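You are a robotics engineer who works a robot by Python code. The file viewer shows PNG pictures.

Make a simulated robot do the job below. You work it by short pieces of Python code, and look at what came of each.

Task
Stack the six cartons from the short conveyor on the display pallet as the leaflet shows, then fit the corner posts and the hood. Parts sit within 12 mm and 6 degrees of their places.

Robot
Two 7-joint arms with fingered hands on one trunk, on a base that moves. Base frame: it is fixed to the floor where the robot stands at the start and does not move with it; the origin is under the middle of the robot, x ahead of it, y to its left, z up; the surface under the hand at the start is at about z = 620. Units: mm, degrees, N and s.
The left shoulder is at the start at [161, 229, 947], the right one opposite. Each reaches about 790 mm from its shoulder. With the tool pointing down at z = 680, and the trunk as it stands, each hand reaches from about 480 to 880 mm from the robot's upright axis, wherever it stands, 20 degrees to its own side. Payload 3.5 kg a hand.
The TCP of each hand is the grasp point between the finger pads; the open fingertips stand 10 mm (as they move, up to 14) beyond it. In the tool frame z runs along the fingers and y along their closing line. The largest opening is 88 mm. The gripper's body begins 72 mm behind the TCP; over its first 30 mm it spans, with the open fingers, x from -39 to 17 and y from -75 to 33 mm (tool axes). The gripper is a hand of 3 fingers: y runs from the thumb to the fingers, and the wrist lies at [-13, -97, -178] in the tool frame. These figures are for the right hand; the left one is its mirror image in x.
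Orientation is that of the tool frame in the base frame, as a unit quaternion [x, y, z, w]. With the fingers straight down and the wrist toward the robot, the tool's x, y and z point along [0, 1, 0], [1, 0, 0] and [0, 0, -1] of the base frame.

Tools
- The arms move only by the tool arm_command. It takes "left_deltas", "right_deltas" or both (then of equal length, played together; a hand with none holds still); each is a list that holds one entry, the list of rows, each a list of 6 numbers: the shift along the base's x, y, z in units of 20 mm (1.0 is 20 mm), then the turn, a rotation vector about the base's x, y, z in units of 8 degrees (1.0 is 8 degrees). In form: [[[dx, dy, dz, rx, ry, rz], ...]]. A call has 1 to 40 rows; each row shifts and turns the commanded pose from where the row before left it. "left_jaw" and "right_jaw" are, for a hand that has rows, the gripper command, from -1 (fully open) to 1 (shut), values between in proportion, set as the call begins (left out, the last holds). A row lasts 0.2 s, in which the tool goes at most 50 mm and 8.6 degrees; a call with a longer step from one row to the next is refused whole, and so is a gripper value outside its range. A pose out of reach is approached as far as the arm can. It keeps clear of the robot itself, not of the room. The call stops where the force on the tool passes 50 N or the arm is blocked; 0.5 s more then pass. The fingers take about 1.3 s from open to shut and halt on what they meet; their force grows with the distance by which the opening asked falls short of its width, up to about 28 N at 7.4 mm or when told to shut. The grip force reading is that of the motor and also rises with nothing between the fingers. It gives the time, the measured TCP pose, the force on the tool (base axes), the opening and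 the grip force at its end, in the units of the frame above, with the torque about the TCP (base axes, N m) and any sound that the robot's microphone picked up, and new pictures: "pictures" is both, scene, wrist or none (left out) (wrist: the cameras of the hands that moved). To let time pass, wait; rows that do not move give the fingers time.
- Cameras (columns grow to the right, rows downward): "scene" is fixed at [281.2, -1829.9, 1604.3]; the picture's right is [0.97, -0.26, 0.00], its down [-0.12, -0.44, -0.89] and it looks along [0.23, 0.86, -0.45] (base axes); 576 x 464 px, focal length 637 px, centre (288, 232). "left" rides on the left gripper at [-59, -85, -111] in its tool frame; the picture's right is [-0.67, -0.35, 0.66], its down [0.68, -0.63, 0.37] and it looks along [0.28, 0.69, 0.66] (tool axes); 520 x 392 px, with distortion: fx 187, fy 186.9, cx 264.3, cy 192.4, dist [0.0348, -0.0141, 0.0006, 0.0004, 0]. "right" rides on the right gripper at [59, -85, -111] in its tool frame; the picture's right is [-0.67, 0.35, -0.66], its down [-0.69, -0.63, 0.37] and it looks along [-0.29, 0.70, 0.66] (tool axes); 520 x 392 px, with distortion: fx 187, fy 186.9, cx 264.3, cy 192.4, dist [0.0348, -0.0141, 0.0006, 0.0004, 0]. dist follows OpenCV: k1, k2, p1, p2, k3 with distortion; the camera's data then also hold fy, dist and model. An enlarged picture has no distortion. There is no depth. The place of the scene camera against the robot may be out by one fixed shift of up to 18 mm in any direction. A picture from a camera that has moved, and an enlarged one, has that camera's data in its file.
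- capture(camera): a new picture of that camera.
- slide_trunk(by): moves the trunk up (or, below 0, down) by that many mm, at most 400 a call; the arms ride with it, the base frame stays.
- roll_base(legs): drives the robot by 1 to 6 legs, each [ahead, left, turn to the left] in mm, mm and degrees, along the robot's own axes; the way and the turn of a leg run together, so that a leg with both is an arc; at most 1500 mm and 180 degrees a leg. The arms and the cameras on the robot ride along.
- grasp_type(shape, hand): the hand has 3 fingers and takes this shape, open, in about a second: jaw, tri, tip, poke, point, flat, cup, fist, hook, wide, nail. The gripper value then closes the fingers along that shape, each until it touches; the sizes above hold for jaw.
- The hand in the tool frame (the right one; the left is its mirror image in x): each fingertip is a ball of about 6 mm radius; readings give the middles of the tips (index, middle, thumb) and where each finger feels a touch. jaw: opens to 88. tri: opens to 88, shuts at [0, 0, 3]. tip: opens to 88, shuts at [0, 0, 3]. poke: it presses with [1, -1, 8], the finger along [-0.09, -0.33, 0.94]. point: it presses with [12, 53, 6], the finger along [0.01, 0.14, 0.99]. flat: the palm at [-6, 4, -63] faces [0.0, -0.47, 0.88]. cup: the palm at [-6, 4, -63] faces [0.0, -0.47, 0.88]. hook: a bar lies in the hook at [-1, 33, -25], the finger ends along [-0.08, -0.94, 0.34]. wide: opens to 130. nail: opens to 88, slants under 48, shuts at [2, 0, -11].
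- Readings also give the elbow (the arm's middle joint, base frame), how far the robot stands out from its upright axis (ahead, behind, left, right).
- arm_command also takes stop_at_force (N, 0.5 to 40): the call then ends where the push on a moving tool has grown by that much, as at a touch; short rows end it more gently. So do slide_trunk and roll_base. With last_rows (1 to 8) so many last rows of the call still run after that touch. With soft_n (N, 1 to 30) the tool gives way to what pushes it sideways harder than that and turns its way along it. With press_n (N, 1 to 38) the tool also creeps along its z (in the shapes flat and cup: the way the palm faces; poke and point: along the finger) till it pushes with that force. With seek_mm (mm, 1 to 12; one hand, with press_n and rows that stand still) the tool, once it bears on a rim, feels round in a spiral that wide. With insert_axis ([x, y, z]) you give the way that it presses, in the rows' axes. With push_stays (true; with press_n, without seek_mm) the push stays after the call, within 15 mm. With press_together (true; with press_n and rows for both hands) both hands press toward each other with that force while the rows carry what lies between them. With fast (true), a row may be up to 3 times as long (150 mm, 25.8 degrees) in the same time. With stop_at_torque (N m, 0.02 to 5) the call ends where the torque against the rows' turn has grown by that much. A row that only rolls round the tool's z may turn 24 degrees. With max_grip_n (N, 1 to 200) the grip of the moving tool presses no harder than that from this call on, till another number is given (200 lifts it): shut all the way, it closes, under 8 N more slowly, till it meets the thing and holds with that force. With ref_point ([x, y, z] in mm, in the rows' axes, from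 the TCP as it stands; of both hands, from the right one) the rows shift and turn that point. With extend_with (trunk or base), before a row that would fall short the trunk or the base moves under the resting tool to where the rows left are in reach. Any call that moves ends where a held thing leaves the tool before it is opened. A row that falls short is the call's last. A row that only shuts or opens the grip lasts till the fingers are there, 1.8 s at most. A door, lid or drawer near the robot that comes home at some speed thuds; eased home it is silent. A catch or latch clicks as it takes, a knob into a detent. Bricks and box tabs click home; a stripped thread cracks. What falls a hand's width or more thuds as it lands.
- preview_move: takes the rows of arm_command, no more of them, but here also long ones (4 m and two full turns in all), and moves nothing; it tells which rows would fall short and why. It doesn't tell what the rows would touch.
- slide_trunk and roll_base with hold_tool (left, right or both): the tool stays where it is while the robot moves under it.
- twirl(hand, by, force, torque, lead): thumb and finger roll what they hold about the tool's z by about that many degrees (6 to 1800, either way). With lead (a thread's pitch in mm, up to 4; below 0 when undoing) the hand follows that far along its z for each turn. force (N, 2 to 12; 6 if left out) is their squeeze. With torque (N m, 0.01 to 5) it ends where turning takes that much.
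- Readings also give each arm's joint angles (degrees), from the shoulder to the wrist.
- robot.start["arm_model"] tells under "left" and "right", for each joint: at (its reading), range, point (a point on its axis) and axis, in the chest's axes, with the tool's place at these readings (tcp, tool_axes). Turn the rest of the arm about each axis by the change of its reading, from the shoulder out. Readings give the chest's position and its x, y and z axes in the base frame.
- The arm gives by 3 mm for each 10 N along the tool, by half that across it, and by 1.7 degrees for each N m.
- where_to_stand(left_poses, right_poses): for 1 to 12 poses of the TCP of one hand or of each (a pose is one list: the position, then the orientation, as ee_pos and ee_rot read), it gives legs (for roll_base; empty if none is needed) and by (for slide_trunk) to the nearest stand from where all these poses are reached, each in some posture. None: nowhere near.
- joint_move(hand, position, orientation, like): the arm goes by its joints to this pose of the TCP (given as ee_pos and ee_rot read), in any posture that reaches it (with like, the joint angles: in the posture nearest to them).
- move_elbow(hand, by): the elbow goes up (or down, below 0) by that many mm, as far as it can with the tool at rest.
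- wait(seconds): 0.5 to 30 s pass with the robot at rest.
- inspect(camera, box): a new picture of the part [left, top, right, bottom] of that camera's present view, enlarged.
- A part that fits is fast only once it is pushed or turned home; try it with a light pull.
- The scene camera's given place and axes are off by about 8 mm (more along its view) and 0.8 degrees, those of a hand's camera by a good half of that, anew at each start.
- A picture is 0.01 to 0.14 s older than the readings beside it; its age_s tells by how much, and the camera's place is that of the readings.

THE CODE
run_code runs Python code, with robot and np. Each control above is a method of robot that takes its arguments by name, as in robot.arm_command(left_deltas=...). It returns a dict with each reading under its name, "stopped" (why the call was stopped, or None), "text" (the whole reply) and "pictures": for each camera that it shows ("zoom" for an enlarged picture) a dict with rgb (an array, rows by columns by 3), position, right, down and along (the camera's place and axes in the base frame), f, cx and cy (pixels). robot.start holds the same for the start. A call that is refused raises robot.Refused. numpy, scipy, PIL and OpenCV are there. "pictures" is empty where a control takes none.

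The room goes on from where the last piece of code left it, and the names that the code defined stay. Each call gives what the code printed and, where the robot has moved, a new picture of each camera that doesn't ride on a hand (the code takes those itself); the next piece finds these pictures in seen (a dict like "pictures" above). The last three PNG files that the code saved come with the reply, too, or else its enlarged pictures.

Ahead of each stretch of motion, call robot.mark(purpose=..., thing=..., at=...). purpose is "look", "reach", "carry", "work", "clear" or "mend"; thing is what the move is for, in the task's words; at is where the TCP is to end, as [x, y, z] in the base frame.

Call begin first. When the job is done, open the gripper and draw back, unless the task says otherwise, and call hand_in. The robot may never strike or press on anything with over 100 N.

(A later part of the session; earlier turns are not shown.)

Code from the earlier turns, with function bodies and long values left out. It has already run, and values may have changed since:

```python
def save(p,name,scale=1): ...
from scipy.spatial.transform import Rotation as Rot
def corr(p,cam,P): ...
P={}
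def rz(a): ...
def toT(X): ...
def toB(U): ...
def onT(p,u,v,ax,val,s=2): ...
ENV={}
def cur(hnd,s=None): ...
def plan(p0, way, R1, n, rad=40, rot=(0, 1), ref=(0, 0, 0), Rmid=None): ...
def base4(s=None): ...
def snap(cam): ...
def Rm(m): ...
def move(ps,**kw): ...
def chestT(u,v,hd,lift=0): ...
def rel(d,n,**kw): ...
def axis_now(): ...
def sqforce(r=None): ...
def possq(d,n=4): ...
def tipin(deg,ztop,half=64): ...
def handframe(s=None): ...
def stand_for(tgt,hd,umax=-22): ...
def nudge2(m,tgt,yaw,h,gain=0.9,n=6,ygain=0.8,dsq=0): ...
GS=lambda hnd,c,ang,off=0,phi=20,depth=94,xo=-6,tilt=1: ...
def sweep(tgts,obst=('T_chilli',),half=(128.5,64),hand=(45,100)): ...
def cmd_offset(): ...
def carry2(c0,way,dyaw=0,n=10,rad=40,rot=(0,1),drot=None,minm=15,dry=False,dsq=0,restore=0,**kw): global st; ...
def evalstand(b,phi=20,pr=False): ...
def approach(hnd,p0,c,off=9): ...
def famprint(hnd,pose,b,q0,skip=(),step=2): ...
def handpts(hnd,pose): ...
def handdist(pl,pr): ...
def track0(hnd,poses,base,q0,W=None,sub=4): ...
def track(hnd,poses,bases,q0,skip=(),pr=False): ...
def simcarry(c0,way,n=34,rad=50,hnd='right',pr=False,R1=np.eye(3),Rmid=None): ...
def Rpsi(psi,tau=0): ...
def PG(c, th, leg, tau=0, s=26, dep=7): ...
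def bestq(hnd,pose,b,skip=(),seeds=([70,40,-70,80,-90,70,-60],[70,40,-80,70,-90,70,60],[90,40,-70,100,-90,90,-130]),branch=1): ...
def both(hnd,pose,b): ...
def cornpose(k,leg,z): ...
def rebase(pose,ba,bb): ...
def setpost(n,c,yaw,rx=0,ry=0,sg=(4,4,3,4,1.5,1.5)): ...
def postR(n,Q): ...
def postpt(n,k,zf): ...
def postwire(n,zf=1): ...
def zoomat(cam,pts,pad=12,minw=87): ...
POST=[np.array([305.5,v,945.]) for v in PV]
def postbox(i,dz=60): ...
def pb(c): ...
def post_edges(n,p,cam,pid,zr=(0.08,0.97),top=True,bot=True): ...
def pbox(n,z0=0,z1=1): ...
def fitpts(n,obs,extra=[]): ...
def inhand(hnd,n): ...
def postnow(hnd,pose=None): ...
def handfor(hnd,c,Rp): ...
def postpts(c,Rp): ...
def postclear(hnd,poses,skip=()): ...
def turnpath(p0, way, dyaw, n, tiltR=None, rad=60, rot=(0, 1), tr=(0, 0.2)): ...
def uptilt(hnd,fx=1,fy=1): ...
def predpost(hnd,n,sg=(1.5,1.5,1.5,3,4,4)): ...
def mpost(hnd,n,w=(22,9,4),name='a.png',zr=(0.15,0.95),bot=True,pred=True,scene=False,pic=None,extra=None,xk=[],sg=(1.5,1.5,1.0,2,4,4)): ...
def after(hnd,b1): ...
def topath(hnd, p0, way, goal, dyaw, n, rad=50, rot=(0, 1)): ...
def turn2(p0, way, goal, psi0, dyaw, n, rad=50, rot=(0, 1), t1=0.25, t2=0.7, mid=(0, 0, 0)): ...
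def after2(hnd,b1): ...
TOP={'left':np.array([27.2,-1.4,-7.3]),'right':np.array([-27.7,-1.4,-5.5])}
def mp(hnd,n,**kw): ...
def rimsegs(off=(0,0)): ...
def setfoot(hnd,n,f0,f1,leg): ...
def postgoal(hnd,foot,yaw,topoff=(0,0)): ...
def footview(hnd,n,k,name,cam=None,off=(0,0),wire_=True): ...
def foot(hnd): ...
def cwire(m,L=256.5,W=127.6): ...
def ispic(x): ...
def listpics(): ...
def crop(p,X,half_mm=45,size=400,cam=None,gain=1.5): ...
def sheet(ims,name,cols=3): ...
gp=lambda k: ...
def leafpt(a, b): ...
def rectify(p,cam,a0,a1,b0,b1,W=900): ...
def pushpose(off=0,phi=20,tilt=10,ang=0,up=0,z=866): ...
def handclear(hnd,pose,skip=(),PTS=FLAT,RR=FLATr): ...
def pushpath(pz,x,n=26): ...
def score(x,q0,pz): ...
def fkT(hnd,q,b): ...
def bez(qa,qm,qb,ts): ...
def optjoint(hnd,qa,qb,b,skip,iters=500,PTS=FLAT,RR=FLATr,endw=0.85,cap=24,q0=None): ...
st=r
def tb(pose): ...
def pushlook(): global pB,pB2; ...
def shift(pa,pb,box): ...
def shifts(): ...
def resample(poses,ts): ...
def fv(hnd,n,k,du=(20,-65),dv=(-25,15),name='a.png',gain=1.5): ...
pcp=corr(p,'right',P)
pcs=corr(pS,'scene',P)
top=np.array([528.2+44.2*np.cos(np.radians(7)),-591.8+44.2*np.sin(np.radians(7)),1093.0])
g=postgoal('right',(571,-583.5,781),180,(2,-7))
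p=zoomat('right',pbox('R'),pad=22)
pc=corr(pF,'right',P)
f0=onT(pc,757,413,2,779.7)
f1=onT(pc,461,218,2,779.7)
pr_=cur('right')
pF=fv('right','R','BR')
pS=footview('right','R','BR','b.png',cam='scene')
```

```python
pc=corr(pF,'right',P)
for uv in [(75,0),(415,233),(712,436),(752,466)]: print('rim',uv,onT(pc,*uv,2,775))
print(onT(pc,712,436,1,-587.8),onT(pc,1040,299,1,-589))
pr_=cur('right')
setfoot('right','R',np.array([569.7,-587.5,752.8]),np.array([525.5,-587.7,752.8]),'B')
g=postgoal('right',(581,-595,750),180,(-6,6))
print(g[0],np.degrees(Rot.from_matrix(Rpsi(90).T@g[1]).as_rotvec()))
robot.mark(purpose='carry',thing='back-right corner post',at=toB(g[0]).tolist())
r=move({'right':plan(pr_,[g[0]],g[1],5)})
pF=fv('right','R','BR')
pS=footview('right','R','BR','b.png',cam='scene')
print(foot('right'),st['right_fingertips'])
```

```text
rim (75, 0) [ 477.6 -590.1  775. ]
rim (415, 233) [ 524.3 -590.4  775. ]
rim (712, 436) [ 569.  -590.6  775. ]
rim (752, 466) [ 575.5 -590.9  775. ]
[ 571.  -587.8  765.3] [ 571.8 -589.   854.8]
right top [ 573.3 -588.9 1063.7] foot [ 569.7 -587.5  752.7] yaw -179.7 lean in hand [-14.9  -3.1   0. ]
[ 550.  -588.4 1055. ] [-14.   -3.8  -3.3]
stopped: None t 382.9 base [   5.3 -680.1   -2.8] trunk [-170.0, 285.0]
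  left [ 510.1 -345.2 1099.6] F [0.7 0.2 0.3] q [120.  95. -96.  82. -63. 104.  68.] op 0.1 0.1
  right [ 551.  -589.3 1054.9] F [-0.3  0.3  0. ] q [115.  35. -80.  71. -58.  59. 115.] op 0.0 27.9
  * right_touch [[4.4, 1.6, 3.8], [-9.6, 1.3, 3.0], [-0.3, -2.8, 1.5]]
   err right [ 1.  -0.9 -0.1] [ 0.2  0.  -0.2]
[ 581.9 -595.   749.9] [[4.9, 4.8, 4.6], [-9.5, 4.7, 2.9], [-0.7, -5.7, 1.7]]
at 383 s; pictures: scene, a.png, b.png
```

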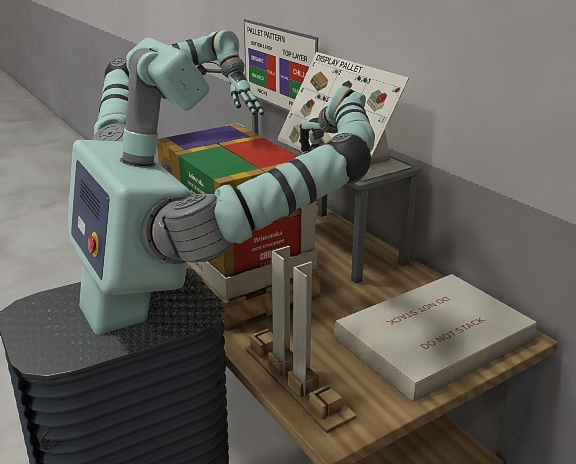

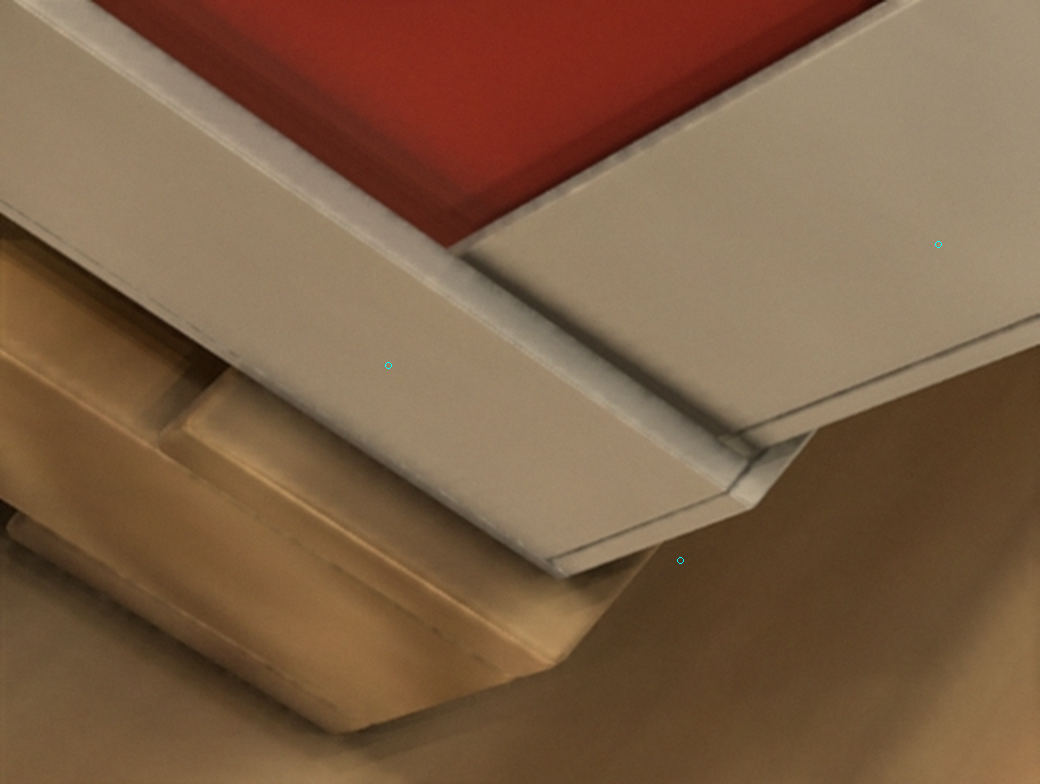

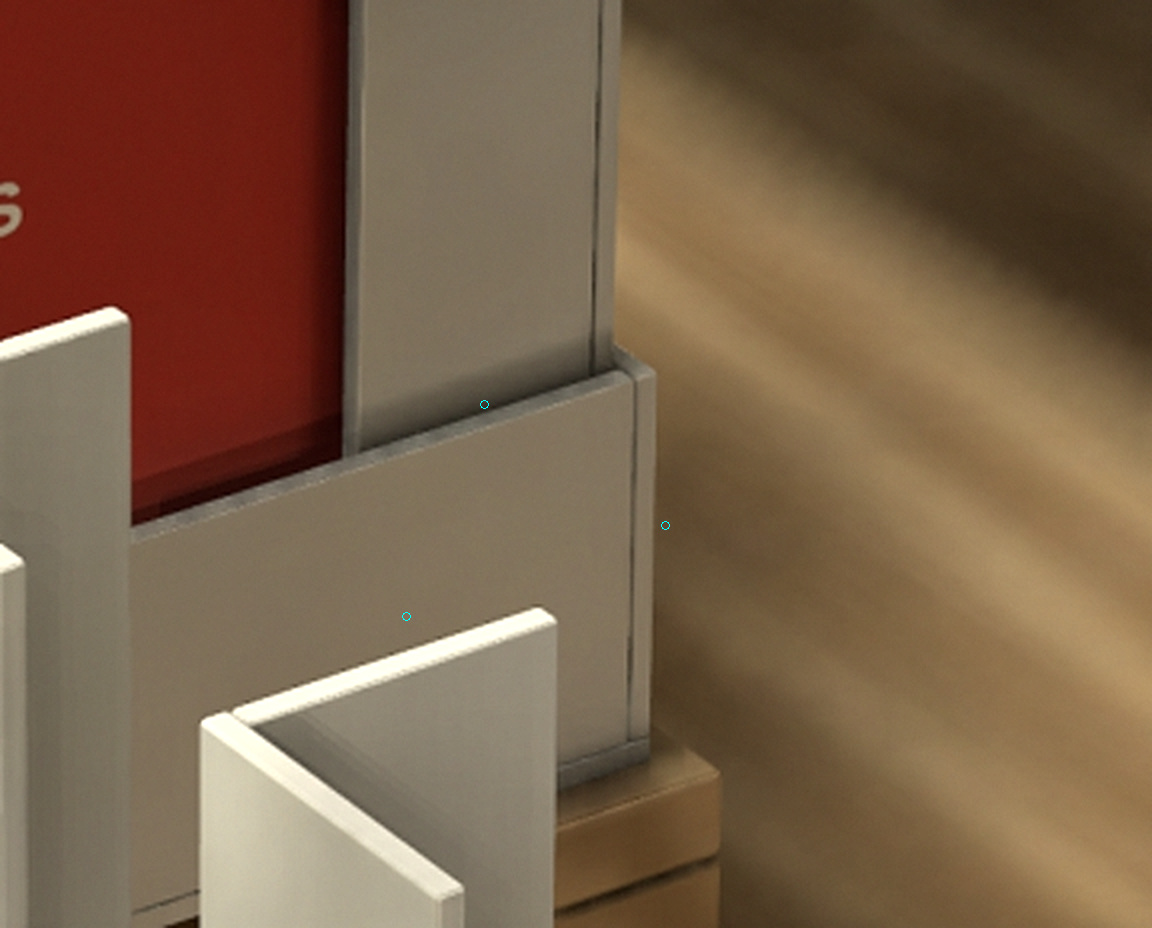

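```python
pr_=cur('right')
g=postgoal('right',(581,-603,749),178.5,(-6,13.5))
robot.mark(purpose='carry',thing='back-right corner post',at=toB(g[0]).tolist())
r=move({'right':plan(pr_,[g[0]],g[1],4)})
pF=fv('right','R','BR')
pS=footview('right','R','BR','b.png',cam='scene')
p=zoomat('right',pbox('R'),pad=22); save(p,'c.png',2)
print(foot('right'),st['right_fingertips'])
```

```text
stopped: None t 384.1 base [   5.3 -680.1   -2.8] trunk [-170.0, 285.0]
  left [ 510.1 -345.1 1099.6] F [-0.1  0.8 -0.2] q [120.  95. -96.  82. -63. 104.  68.] op 0.1 0.1
  right [ 549.1 -589.  1054.1] F [ 0.3 -0.  -0.5] q [116.  35. -81.  72. -58.  58. 118.] op 0.0 28.0
  * right_touch [[4.7, 0.8, 3.2], [-9.0, 1.0, 3.1], [1.0, -2.7, 2.4]]
   err right [-1.  -0.6  0.4] [ 0.2 -0.2 -0.1]
[ 580.9 -602.4  749.4] [[4.9, 3.8, 2.8], [-9.5, 4.7, 2.9], [-0.7, -5.7, 1.7]]
at 384 s; pictures: scene, a.png, b.png, c.png
```

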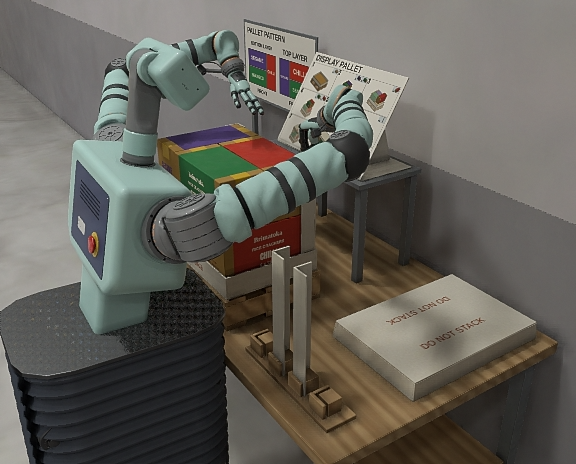

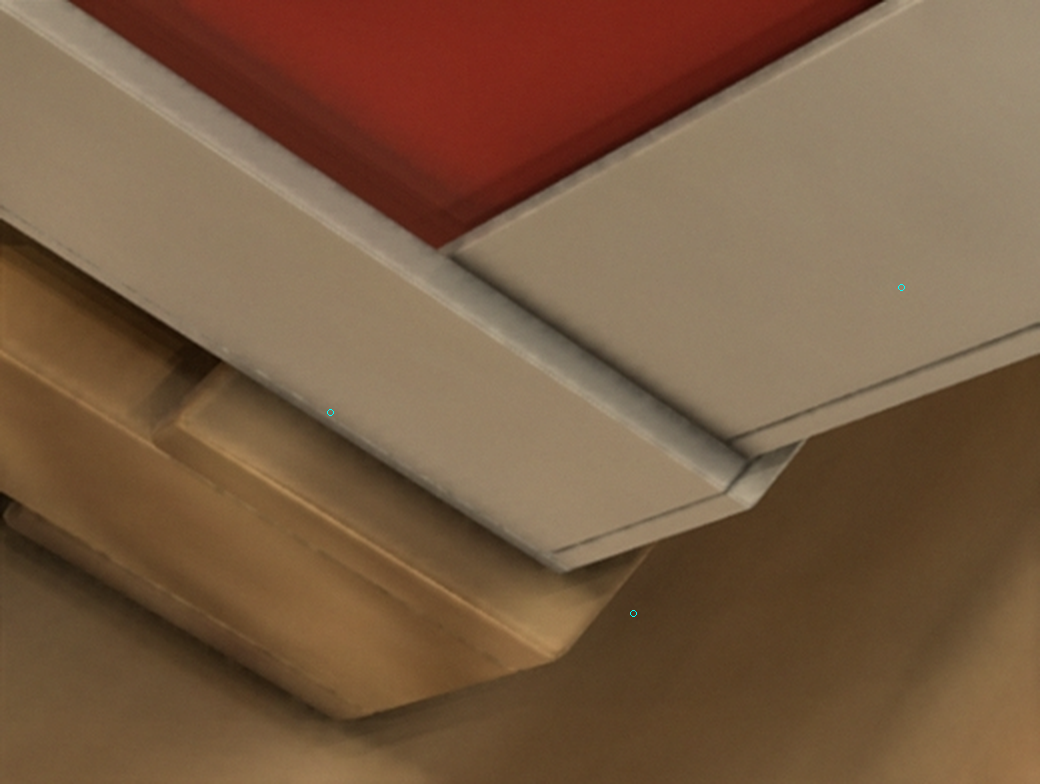

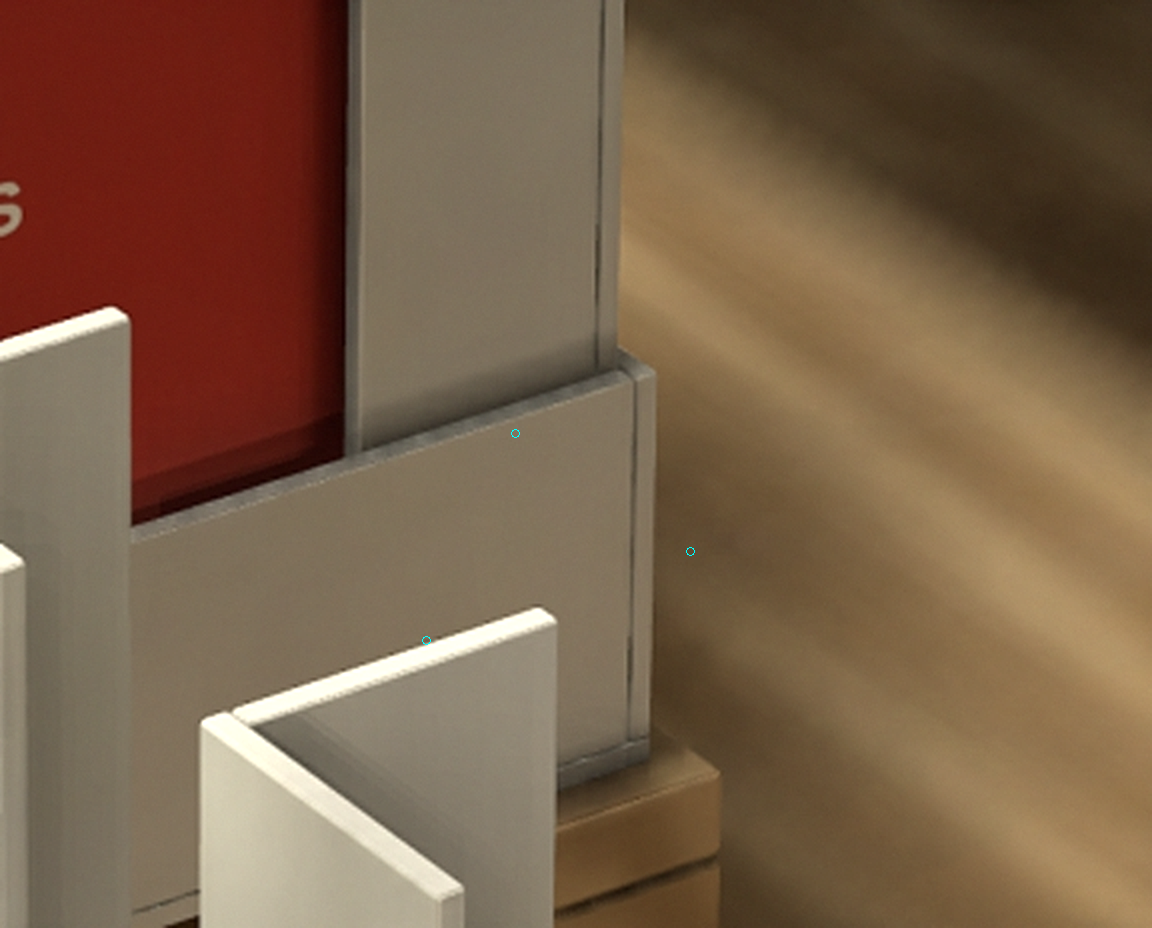

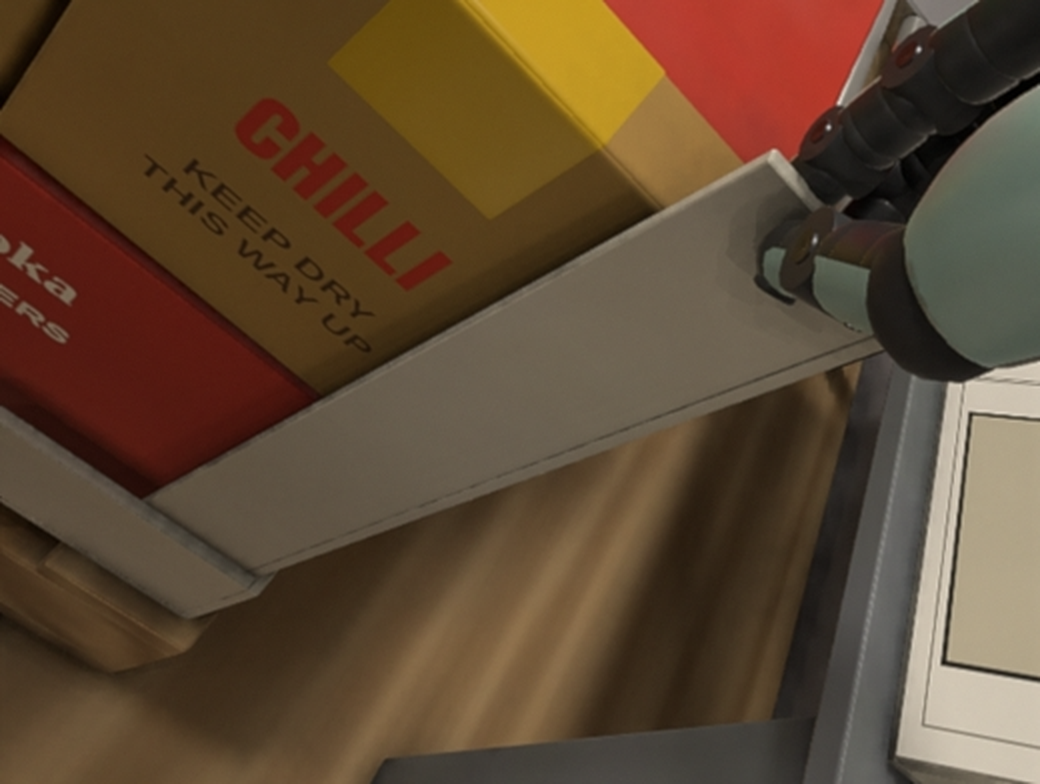

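```python
pr_=cur('right')
robot.mark(purpose='carry',thing='back-right corner post',at=toB(pr_[0]+[0,0,-13]).tolist())
r=rel({'right':(0.5,0,-13)},4,stop_at_force=3)
pF=fv('right','R','BR')
p=zoomat('right',pbox('R'),pad=22); save(p,'c.png',2)
print(foot('right'),st['right_fingertips'])
```

```text
stopped: None t 385.2 base [   5.3 -680.1   -2.8] trunk [-170.0, 285.0]
  left [ 510.1 -345.1 1099.6] F [ 0.1  0.7 -0.2] q [120.  95. -96.  82. -63. 104.  68.] op 0.1 0.0
  right [ 549.5 -589.2 1040.6] F [ 0.3  0.8 -0.5] q [114.  35. -82.  73. -59.  57. 119.] op 0.0 28.0
  * right_touch [[4.3, 0.3, 2.5], [-9.4, 1.2, 2.1], [-0.2, -2.7, 2.1]]
[ 581.3 -602.6  735.9] [[4.9, 3.8, 2.8], [-9.5, 4.7, 2.9], [-0.7, -5.7, 1.7]]
at 385 s; pictures: scene, a.png, c.png
```

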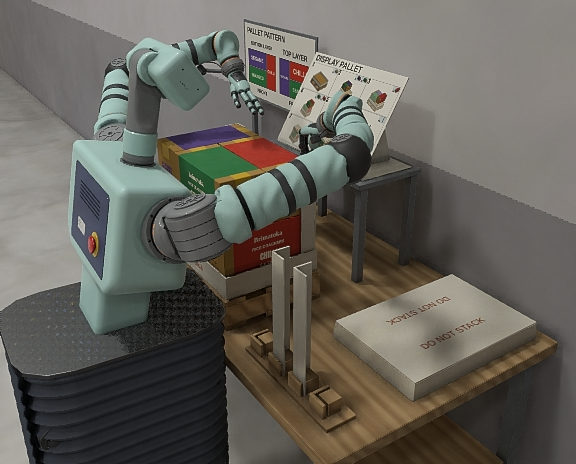

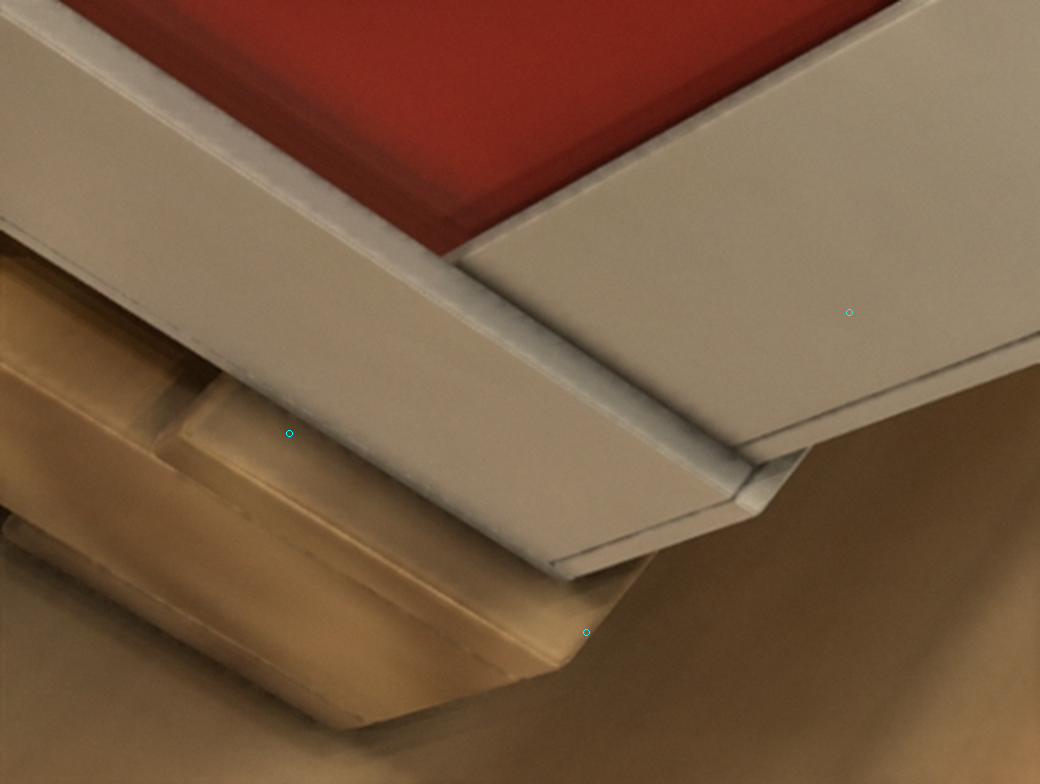

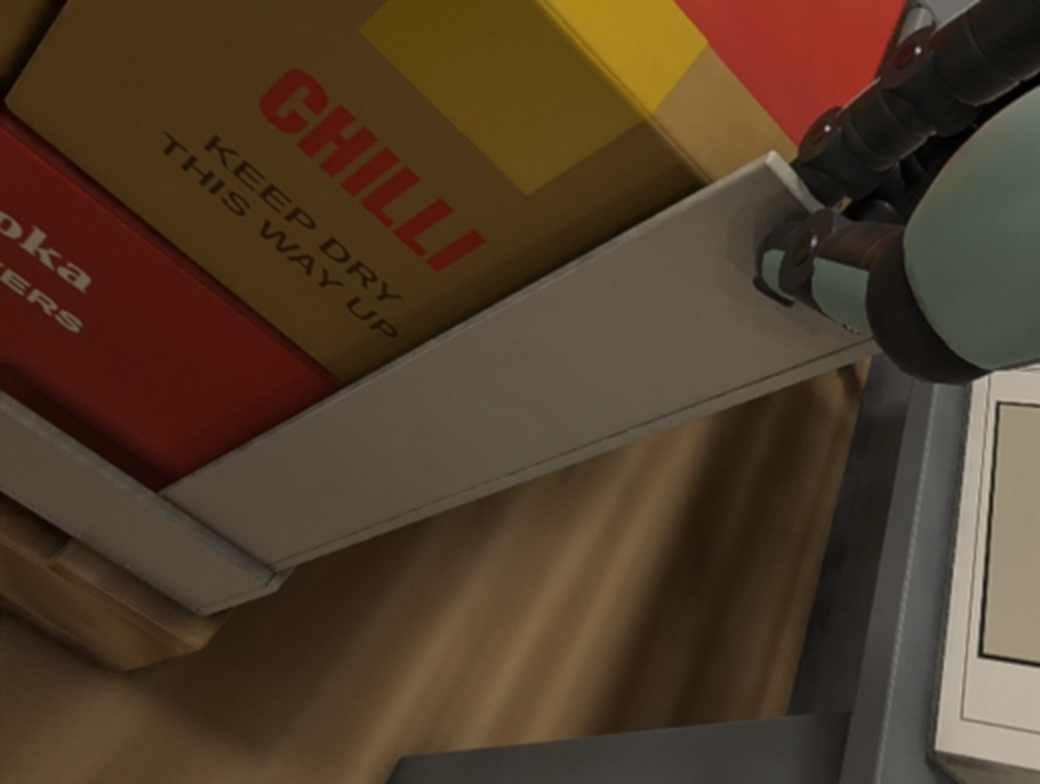

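```python
pr_=cur('right')
robot.mark(purpose='clear',thing='back-right corner post',at=toB(pr_[0]+[0,0,50]).tolist())
ps=[pr_]*4+plan(pr_,[pr_[0]+[0,0,50]],pr_[1],5)
r=move({'right':ps},right_jaw=0.6)
p=zoomat('right',[np.array([590,-600,1029.]),np.array([520,-600,1029.]),np.array([590,-530,1029.]),np.array([560,-590,900.])],pad=15); save(p,'a.png',2)
p=zoomat('left',[np.array([590,-600,1029.]),np.array([520,-600,1029.]),np.array([590,-530,1029.])],pad=15); save(p,'b.png',2)
save(snap('right'),'c.png',2)
```

```text
stopped: None t 388.5 base [   5.3 -680.1   -2.8] trunk [-170.0, 285.0]
  left [ 510.2 -345.2 1099.5] F [ 0.2 -0.4  0.6] q [120.  95. -96.  81. -63. 104.  68.] op 0.1 0.0
  right [ 550.  -588.1 1090.7] F [-1.   0.7  0.6] q [119.  35. -80.  68. -58.  63. 117.] op 17.6 0.0
   err right [0.5 1.1 0.1] [-0.1  0.1  0. ]
at 389 s; pictures: scene, a.png, b.png, c.png
```

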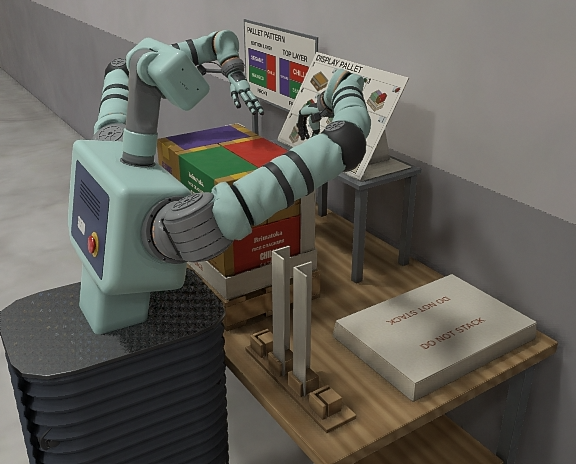

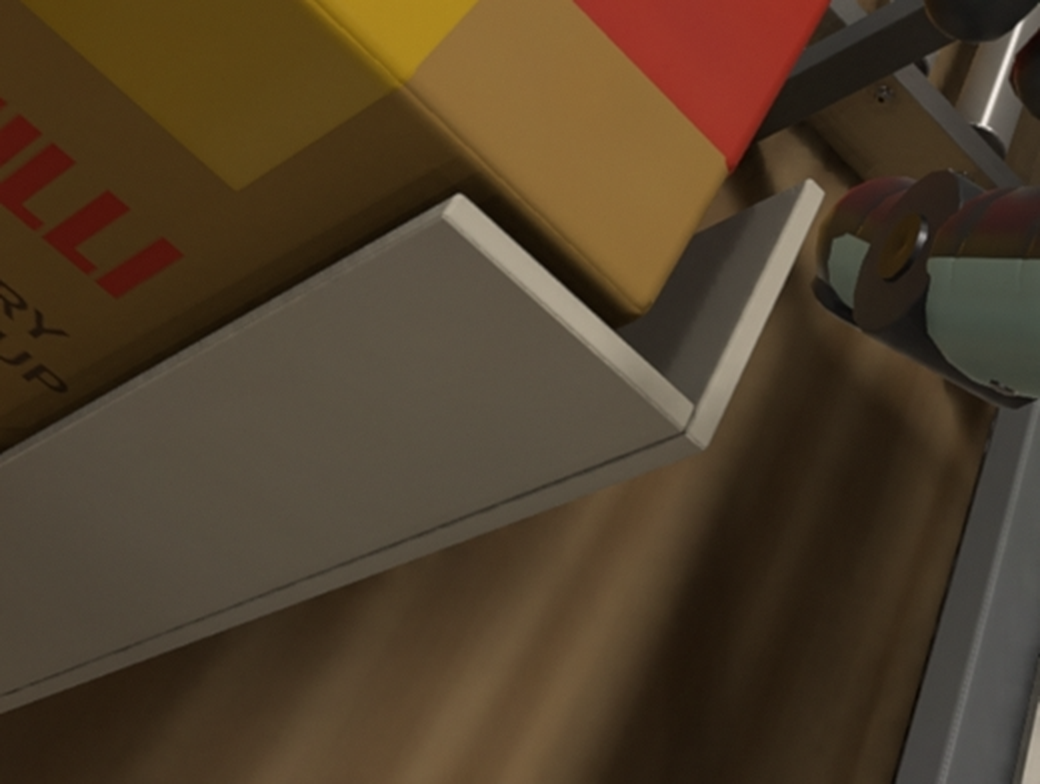

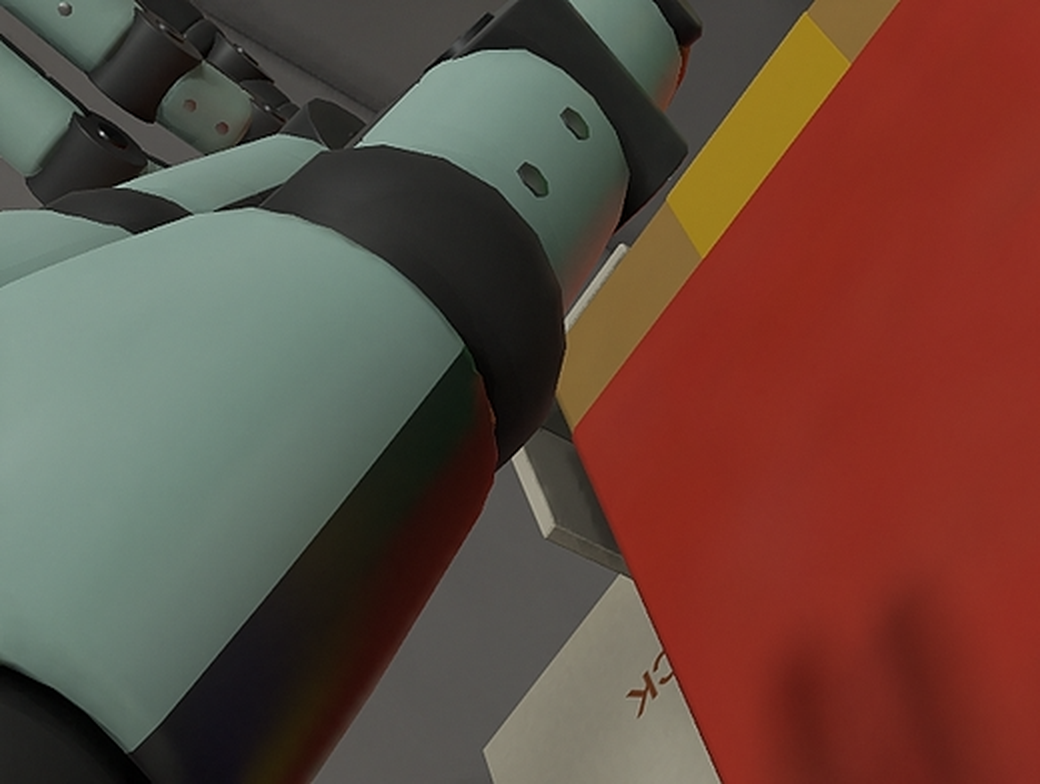

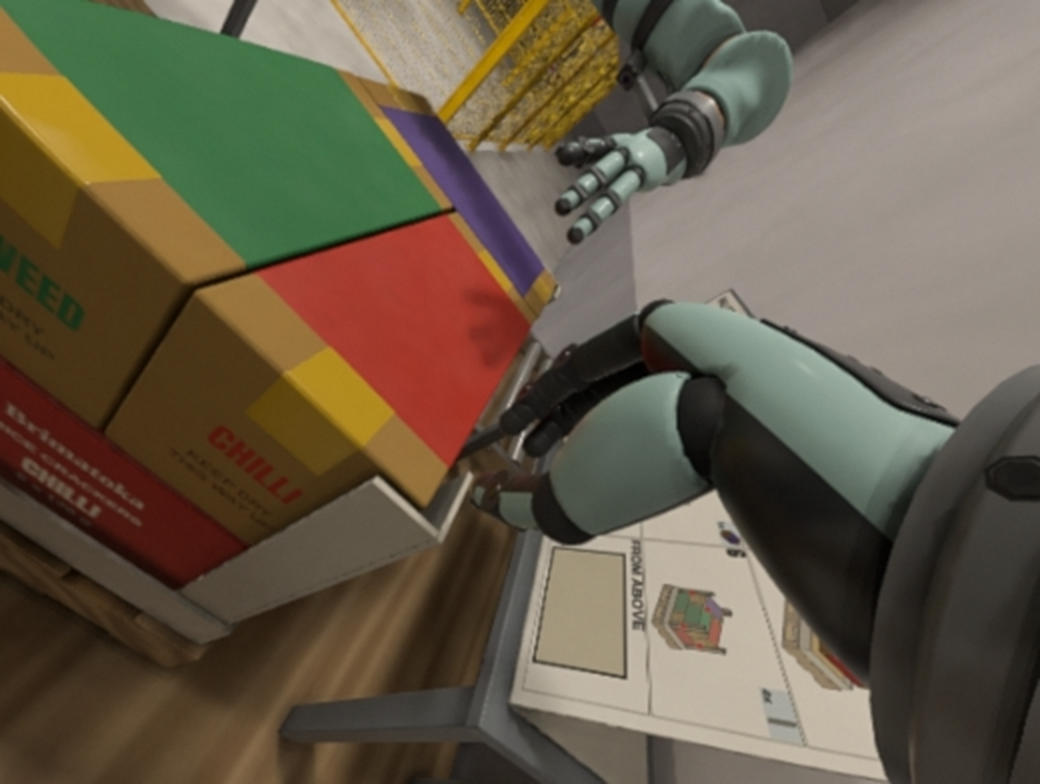

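```python
print({k:(ENV[k][0].tolist(),ENV[k][1].tolist()) for k in ('pBL','post1','post2','hood','pallet','board')})
ENV['pBR']=(np.array([531.,-591,718]),np.array([577.,-545,1029]))
def pokepose(gap,el=35,az=0,roll=0,v=-521,z=850,face=304.5):
    f=np.array([0.09,-0.33,0.94]); f/=np.linalg.norm(f); y=np.array([0,1.,0]); y-=f*(y@f); y/=np.linalg.norm(y); Mt=np.stack([np.cross(y,f),y,f],1)
    F=rz(az)@np.array([np.cos(np.radians(el)),0,-np.sin(np.radians(el))]); Y=rz(az)@np.array([0,-1.,0]); Mw=np.stack([np.cross(Y,F),Y,F],1)
    R=Rot.from_rotvec(F*np.radians(roll)).as_matrix()@Mw@Mt.T
    ball=np.array([-1,-1,8.])-6*f
    return np.array([face-6-gap,v,z])-R@ball,R
for bs in [(-170,-610,0,130),(-200,-620,0,130),(-230,-600,0,130),(-170,-560,0,130),(-200,-580,0,130)]:
    print(bs)
    for nm,hnd,pose,sk in [('poke','left',pokepose(0,40),('B_chilli',)),('pick1B','left',PG(POST[1],0,'B'),('post1','post2')),('FL B','left',cornpose('FL','B',1090),()),('pick2A','right',PG(POST[2],0,'A'),('post1','post2')),('FR A','right',cornpose('FR','A',1090),())]:
        print('  ',nm,bestq(hnd,pose,bs,sk,seeds=([120,40,-100,80,-60,70,120],[120,40,-80,100,-120,100,-120],[120,60,-100,100,-90,90,30])))
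```

```text
{'pBL': ([532.0, -230.0, 718.0], [578.0, -183.0, 1029.0]), 'post1': ([305.5, -845.6, 629.0], [350.5, -800.6, 945.0]), 'post2': ([305.5, -929.0, 629.0], [350.5, -884.0, 945.0]), 'hood': ([511.0, -1061.0, 619.0], [930.0, -774.0, 669.0]), 'pallet': ([293.0, -600.0, 619.0], [585.0, -178.0, 776.0]), 'board': ([930.0, -160.0, 930.0], [955.0, 400.0, 1290.0])}
(-170, -610, 0, 130)
   poke (19, array([  23.,   24.,   -7.,  125., -139.,   83.,   76.]), (32, 'T_seaweed', 8))
   pick1B (36, array([122.,  16., -99.,  64., -54.,  49., 133.]), (71, 'T_seaweed', 5))
   FL B (41, array([ 124.,   90., -106.,   65.,  -73.,  121.,   52.]), (164, 'T_sesame', 8))
   pick2A (14, array([  39.,   81.,  -12.,  130., -147.,   97., -156.]), (260, 'T_seaweed', 9))
   FR A (43, array([123.,  50., -83.,  87., -67.,  71., 129.]), (161, 'T_seaweed', 8))
(-200, -620, 0, 130)
   poke (0, array([  79.,   75.,  -88.,  121., -164.,    1., -170.]), (32, 'T_seaweed', 8))
   pick1B (38, array([116.,  15., -90.,  56., -66.,  59., 128.]), (60, 'T_seaweed', 5))
   FL B (37, array([ 121.,   82., -108.,   51.,  -74.,  127.,   42.]), (164, 'T_sesame', 8))
   pick2A (19, array([  53.,   83.,  -29.,  125., -144.,   91., -152.]), (260, 'T_seaweed', 9))
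   FR A (48, array([122.,  44., -83.,  77., -67.,  75., 124.]), (161, 'T_seaweed', 8))
(-230, -600, 0, 130)
   poke (31, array([  34.,   33.,  -15.,  113., -128.,   69.,   82.]), (32, 'T_seaweed', 8))
   pick1B (25, array([112.,   2., -79.,  30., -77.,  73., 114.]), (59, 'T_seaweed', 5))
   FL B (36, array([ 120.,   74., -108.,   42.,  -73.,  128.,   40.]), (164, 'T_sesame', 8))
   pick2A (26, array([  79.,   92.,  -63.,  118., -131.,   71., -145.]), (260, 'T_seaweed', 9))
   FR A (55, array([ 105.,   37.,  -50.,   68., -103.,  101.,  117.]), (161, 'T_seaweed', 8))
(-170, -560, 0, 130)
   poke (19, array([  29.,   29.,  -20.,  125., -141.,   70.,   92.]), (32, 'T_seaweed', 8))
   pick1B (27, array([114.,   4., -81.,  48., -78.,  63., 133.]), (49, 'T_seaweed', 5))
   FL B (50, array([120.,  91., -97.,  75., -71., 112.,  65.]), (164, 'T_sesame', 8))
   pick2A (18, array([  30.,  100.,  -13.,  126., -128.,   70., -150.]), (260, 'T_seaweed', 9))
   FR A (47, array([122.,  58., -83.,  91., -66.,  74., 125.]), (161, 'T_seaweed', 8))
(-200, -580, 0, 130)
   poke (25, array([  30.,   26.,  -14.,  119., -138.,   76.,   82.]), (32, 'T_seaweed', 8))
   pick1B (27, array([115.,   4., -85.,  41., -71.,  65., 124.]), (55, 'T_seaweed', 5))
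   FL B (44, array([115.,  84., -93.,  61., -77., 120.,  56.]), (164, 'T_sesame', 8))
   pick2A (22, array([  57.,   96.,  -40.,  122., -131.,   73., -148.]), (260, 'T_seaweed', 9))
   FR A (50, array([  99.,   39.,  -42.,   80., -110.,  105.,  122.]), (150, 'post2', 3))
at 389 s; pictures: none, as the robot has not moved
```

```python
JAW=np.array([[-13,-64,-134],[62,-92,-120],[-5,-25,-95],[0,-5,-75],[0,15,-50],[0,-30,-55],[0,20,-25],[0,-25,-25],[0,0,-3.]]); JAWr=np.array([40,22,26,24,22,20,18,14,12.])
ENV['B_chilli']=(np.array([304.3,-585.5,747]),np.array([563,-455.5,887.])); ENV['T_seaweed']=(np.array([303.,-584,887]),np.array([443,-322,1027.4]))
b0=base4()
for bs in [(-170,-610,0,130),(-200,-620,0,130),(-190,-640,0,130)]:
  pl0=rebase(cur('left'),b0,bs); print(bs,pl0[0])
  hov=PG(POST[1]+[0,0,45],0,'B')
  for el,az,roll in [(40,0,0),(50,-25,0),(55,-20,0),(50,-30,-15),(50,-30,15),(60,-30,0)]:
    pk=pokepose(10,el,az,roll)
    ps=plan(pl0,[[240,-340,1085],[235,-480,900],pk[0]],pk[1],16)
    q,i1=track('left',ps,[bs]*16,st['left_joint angles'])
    ps2=plan(pk,[[245,-570,900],[260,-760,1000],hov[0]],hov[1],14)
    q2,i2=track('left',ps2,[bs]*14,q)
    print('  ',el,az,roll,q.round(0),i1['margin'],i1['self'],i1['env'],'|',q2.round(0),i2['margin'],i2['env'],handclear('left',pk,(),JAW[:-1],JAWr[:-1]))
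```

```text
(-170, -610, 0, 130) [ 318.3 -251.3 1099.5]
   40 0 0 [ 111.   69. -130.  129.  -60.  -29.  109.] 2 163 (38, 'T_seaweed', 8) | [ 139.   12. -122.   62.  -11.   48.  112.] 7 (42, 'T_seaweed', 8) (12, 'B_chilli', 7)
   50 -25 0 [ 87.  72. -93. 110. -27.  38.  35.] 17 180 (-40, 'T_seaweed', 7) | [ 140.   11. -124.   62.   -8.   48.  110.] 20 (-34, 'T_seaweed', 7) (-27, 'T_seaweed', 0)
   55 -20 0 [ 88.  72. -93. 112. -30.  34.  47.] 16 180 (-36, 'T_seaweed', 7) | [ 139.   12. -121.   63.  -13.   48.  113.] 20 (-30, 'T_seaweed', 7) (-25, 'T_seaweed', 0)
   50 -30 -15 [ 81.  73. -91. 111. -11.  36.  24.] 16 185 (-29, 'T_seaweed', 7) | [ 145.    7. -135.   62.   10.   50.   99.] 12 (-23, 'T_seaweed', 7) (-20, 'T_seaweed', 0)
   50 -30 15 [ 94.  66. -96. 104. -43.  55.  33.] 21 170 (-73, 'T_seaweed', 7) | [ 135.   15. -113.   63.  -27.   49.  120.] 27 (-66, 'T_seaweed', 7) (-50, 'T_seaweed', 0)
   60 -30 0 [ 92.  67. -95. 103. -34.  52.  41.] 22 173 (-74, 'T_seaweed', 7) | [ 137.   14. -117.   63.  -21.   48.  117.] 27 (-67, 'T_seaweed', 7) (-53, 'T_seaweed', 0)
(-200, -620, 0, 130) [ 288.3 -261.3 1099.5]
   40 0 0 [ 83.  76. -94. 123. -54.  -4.  83.] 9 186 (38, 'T_seaweed', 8) | [ 138.    9. -130.   54.   -4.   55.  103.] 13 (42, 'T_seaweed', 8) (12, 'B_chilli', 7)
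   50 -25 0 [ 87.  70. -91. 103. -29.  45.  33.] 24 178 (-40, 'T_seaweed', 7) | [ 135.   11. -121.   54.  -17.   55.  109.] 26 (-34, 'T_seaweed', 7) (-27, 'T_seaweed', 0)
   55 -20 0 [ 88.  70. -92. 104. -30.  41.  43.] 23 178 (-36, 'T_seaweed', 7) | [ 134.   12. -118.   54.  -21.   55.  111.] 26 (-30, 'T_seaweed', 7) (-25, 'T_seaweed', 0)
   50 -30 -15 [ 81.  71. -89. 103. -14.  43.  25.] 23 183 (-29, 'T_seaweed', 7) | [ 139.    8. -131.   54.   -2.   55.  102.] 16 (-23, 'T_seaweed', 7) (-20, 'T_seaweed', 0)
   50 -30 15 [ 94.  64. -94.  96. -44.  61.  28.] 29 168 (-73, 'T_seaweed', 7) | [ 130.   14. -111.   54.  -32.   56.  116.] 33 (-66, 'T_seaweed', 7) (-50, 'T_seaweed', 0)
   60 -30 0 [ 91.  64. -93.  94. -35.  59.  38.] 29 171 (-74, 'T_seaweed', 7) | [ 132.   13. -114.   54.  -27.   55.  114.] 33 (-67, 'T_seaweed', 7) (-53, 'T_seaweed', 0)
(-190, -640, 0, 130) [ 298.3 -281.3 1099.5]
   40 0 0 [ 75.  80. -85. 125. -37.   1.  61.] 8 187 (38, 'T_seaweed', 8) | [ 143.   11. -136.   63.    9.   52.   96.] 10 (42, 'T_seaweed', 8) (12, 'B_chilli', 7)
   50 -25 0 [ 88.  73. -94. 105. -26.  46.  29.] 23 181 (-40, 'T_seaweed', 7) | [ 138.   16. -123.   63.  -13.   50.  108.] 24 (-34, 'T_seaweed', 7) (-27, 'T_seaweed', 0)
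   55 -20 0 [ 89.  74. -94. 106. -27.  42.  39.] 22 181 (-36, 'T_seaweed', 7) | [ 136.   17. -120.   63.  -17.   50.  111.] 24 (-30, 'T_seaweed', 7) (-25, 'T_seaweed', 0)
   50 -30 -15 [ 83.  74. -93. 105. -11.  44.  19.] 22 185 (-29, 'T_seaweed', 7) | [ 142.   12. -132.   63.    3.   51.   99.] 15 (-23, 'T_seaweed', 7) (-20, 'T_seaweed', 0)
   50 -30 15 [ 94.  67. -96.  98. -42.  62.  26.] 27 172 (-73, 'T_seaweed', 7) | [ 132.   19. -113.   63.  -29.   51.  117.] 30 (-66, 'T_seaweed', 7) (-50, 'T_seaweed', 0)
   60 -30 0 [ 91.  68. -96.  97. -33.  60.  35.] 28 174 (-74, 'T_seaweed', 7) | [ 134.   18. -116.   63.  -24.   50.  115.] 30 (-67, 'T_seaweed', 7) (-53, 'T_seaweed', 0)
at 389 s; pictures: none, as the robot has not moved
```

```python
def pokeR(gap,el=40,az=0,roll=0,v=-521,z=850,face=304.5):
    F=rz(az)@np.array([np.cos(np.radians(el)),0,-np.sin(np.radians(el))]); Y=rz(az)@np.array([0,1.,0]); R=np.stack([np.cross(Y,F),Y,F],1)
    R=Rot.from_rotvec(F*np.radians(roll)).as_matrix()@R
    T=np.array([[5,6,3],[-9,6,3],[0,-7,3.]])@R.T; lead=T[T[:,0].argmax()]
    return np.array([face-6-gap,v,z])-lead,R
for bs in [(-170,-610,0,130),(-190,-620,0,130)]:
  pr0=rebase(cur('right'),b0,bs); print(bs,pr0[0])
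  hov=PG(POST[2]+[0,0,45],0,'B')
  for el,az,roll in [(40,0,0),(45,0,0),(50,0,0),(45,10,0),(45,10,-20),(45,0,20),(50,0,30),(40,15,0)]:
    pk=pokeR(10,el,az,roll)
    ps=plan(pr0,[[250,-520,1085],[240,-521,900],pk[0]],pk[1],16,rot=(0.15,0.9))
    q,i1=track('right',ps,[bs]*16,st['right_joint angles'])
    print('  ',el,az,roll,q.round(0),i1['margin'],i1['self'],i1['env'],handclear('right',pk,(),JAW[:-1],JAWr[:-1]),min(handclear('right',p_,(),JAW[:-1],JAWr[:-1])[0] for p_ in ps))
```

```text
(-170, -610, 0, 130) [ 369.7 -492.  1090.7]
   40 0 0 [  86.   34.  -85.  125. -164.   77.  172.] 0 98 (61, 'post2', 3) (25, 'B_chilli', 6) 25
   45 0 0 [  84.   34.  -81.  123. -164.   74.  172.] 0 98 (57, 'post2', 3) (23, 'B_chilli', 6) 23
   50 0 0 [  84.   34.  -79.  121. -164.   72.  172.] 0 98 (56, 'post2', 3) (22, 'B_chilli', 6) 22
   45 10 0 [  81.   37.  -78.  121. -164.   60.  167.] 0 98 (58, 'post2', 3) (22, 'B_chilli', 7) 22
   45 10 -20 [ 108.   37. -100.  117. -152.   41.  170.] 0 98 (41, 'T_seaweed', 8) (14, 'B_chilli', 7) 14
   45 0 20 [ 156.  -14. -144.  120.   28.  -74.  164.] 0 -30 (86, 'T_seaweed', 8) (20, 'B_chilli', 6) 20
   50 0 30 [ 156.  -14. -143.  120.   32.  -73.  172.] 0 -31 (87, 'T_seaweed', 8) (16, 'B_chilli', 6) 16
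   40 15 0 [  67.   35.  -67.  121. -164.   60.  147.] 0 98 (59, 'post2', 3) (20, 'B_chilli', 7) 20
(-190, -620, 0, 130) [ 349.7 -502.  1090.7]
   40 0 0 [  86.   32.  -84.  120. -164.   73.  172.] 0 98 (73, 'post2', 3) (25, 'B_chilli', 6) 25
   45 0 0 [  85.   32.  -81.  117. -164.   70.  172.] 0 98 (72, 'post2', 3) (23, 'B_chilli', 6) 23
   50 0 0 [  85.   32.  -78.  115. -164.   68.  172.] 0 98 (65, 'T_seaweed', 8) (22, 'B_chilli', 6) 22
   45 10 0 [  81.   35.  -77.  116. -164.   57.  164.] 0 98 (60, 'T_seaweed', 8) (22, 'B_chilli', 7) 22
   45 10 -20 [ 110.   35. -103.  111. -147.   36.  170.] 0 95 (41, 'T_seaweed', 8) (14, 'B_chilli', 7) 14
   45 0 20 [ 156.  -16. -147.  115.   25.  -69.  167.] 0 -35 (87, 'T_seaweed', 8) (20, 'B_chilli', 6) 20
   50 0 30 [ 156.  -15. -145.  115.   30.  -68.  172.] 0 -32 (87, 'T_seaweed', 8) (16, 'B_chilli', 6) 16
   40 15 0 [  69.   34.  -67.  116. -164.   57.  146.] 0 98 (63, 'T_seaweed', 8) (20, 'B_chilli', 7) 20
at 389 s; pictures: none, as the robot has not moved
```

```python
import time
def pokeG(hnd,gap,el,az,roll,v=-521,z=850,face=304.5):
    # roll 0: tool y up/forward (psi 0); +90: psi +90
    F=rz(az)@np.array([np.cos(np.radians(el)),0,-np.sin(np.radians(el))]); X=rz(az)@np.array([0,1.,0]); R=np.stack([X,np.cross(F,X),F],1)
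    R=Rot.from_rotvec(-F*np.radians(roll)).as_matrix()@R
    s=-1 if hnd=='left' else 1
    T=(np.array([[5,6,3],[-9,6,3],[0,-7,3.]])*[s,1,1])@R.T; lead=T[T[:,0].argmax()]
    return np.array([face-6-gap,v,z])-lead,R
bs=(-180,-615,0,130); res=[]; t0=time.time()
for hnd in ('left','right'):
    p0=rebase(cur(hnd),b0,bs)
    for el in (20,40,60):
        for az in (-20,0,20):
            for roll in ((-120,-90,-60,-30,0) if hnd=='left' else (0,30,60,90,120,150)):
                pk=pokeG(hnd,10,el,az,roll)
                hc=handclear(hnd,pokeG(hnd,-6,el,az,roll),(),JAW[:-1],JAWr[:-1])[0]
                if hc<0: continue
                way=[[240,-340,1085],[235,-480,900]] if hnd=='left' else [[250,-520,1085],[240,-521,900]]
                ps=plan(p0,way+[pk[0]],pk[1],8,rot=(0.1,0.9))
                q,i1=track(hnd,ps,[bs]*8,st[hnd+'_joint angles'])
                res.append((min(i1['margin'],i1['self']/2,i1['env'][0],abs(q[5])),hnd,el,az,roll,q.round(0),i1['margin'],i1['self'],i1['env'],hc))
res.sort(key=lambda x:-x[0])
for x in res[:16]: print(x)
print(time.time()-t0)
```

```text
(22, 'right', 40, -20, 150, array([ 135.,   15., -117.,  101., -107.,   44.,  150.]), 22, 51, (46, 'T_seaweed', 8), 0)
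(6, 'left', 60, 20, -120, array([ 107.,   65., -104.,  128., -127.,   43.,  160.]), 6, 158, (28, 'T_seaweed', 8), 3)
(6, 'right', 20, 0, 150, array([ 137.,    8., -122.,  109., -146.,   51.,  166.]), 6, 41, (84, 'T_seaweed', 8), 6)
(5, 'right', 20, 20, 150, array([ 126.,   22., -117.,  115., -159.,   45.,  146.]), 5, 72, (72, 'T_seaweed', 8), 2)
(2, 'left', 40, -20, -90, array([  77.,   77.,  -86.,  130., -150.,   15.,  157.]), 2, 188, (47, 'T_seaweed', 8), 0)
(0, 'left', 20, -20, -120, array([  71.,   73.,  -81.,  134., -164.,   31.,  125.]), 0, 186, (68, 'T_seaweed', 8), 2)
(0, 'left', 20, -20, -90, array([ 107.,   63., -135.,  131.,  -49.,  -53.,   82.]), 0, 161, (72, 'T_seaweed', 8), 4)
(0, 'left', 20, -20, -60, array([  92.,   62., -129.,  126.,   85.,   75., -111.]), 0, 172, (86, 'T_seaweed', 8), 10)
(0, 'left', 20, -20, -30, array([  90.,   50., -133.,  124.,  -31., -111.,  145.]), 0, 160, (75, 'T_sesame', 3), 9)
(0, 'left', 20, -20, 0, array([  77.,   47., -118.,  123.,  -17., -128.,  168.]), 0, 136, (87, 'T_sesame', 3), 5)
(0, 'left', 20, 0, -120, array([  45.,   58.,  -52.,  141., -164.,   69.,  111.]), 0, 152, (75, 'T_seaweed', 8), 9)
(0, 'left', 20, 0, -90, array([   6.,   13.,  -15.,  135., -164.,   60.,   73.]), 0, 72, (80, 'T_seaweed', 8), 11)
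(0, 'left', 20, 0, -60, array([  -1.,   13.,  -20.,  130., -163.,   27.,  103.]), 0, 69, (92, 'T_seaweed', 8), 8)
(0, 'left', 20, 0, -30, array([ 170.,  147., -147.,  144., -164.,   52.,  172.]), 0, 188, (112, 'T_seaweed', 8), 5)
(0, 'left', 20, 0, 0, array([  38.,   40.,  -75.,  121.,  -41., -105.,  128.]), 0, 102, (101, 'T_seaweed', 8), 3)
(0, 'left', 20, 20, -120, array([ 117.,   45., -123.,  144., -164.,   91.,  172.]), 0, 122, (83, 'T_seaweed', 8), 8)
6.305374622344971
at 389 s; pictures: none, as the robot has not moved
```

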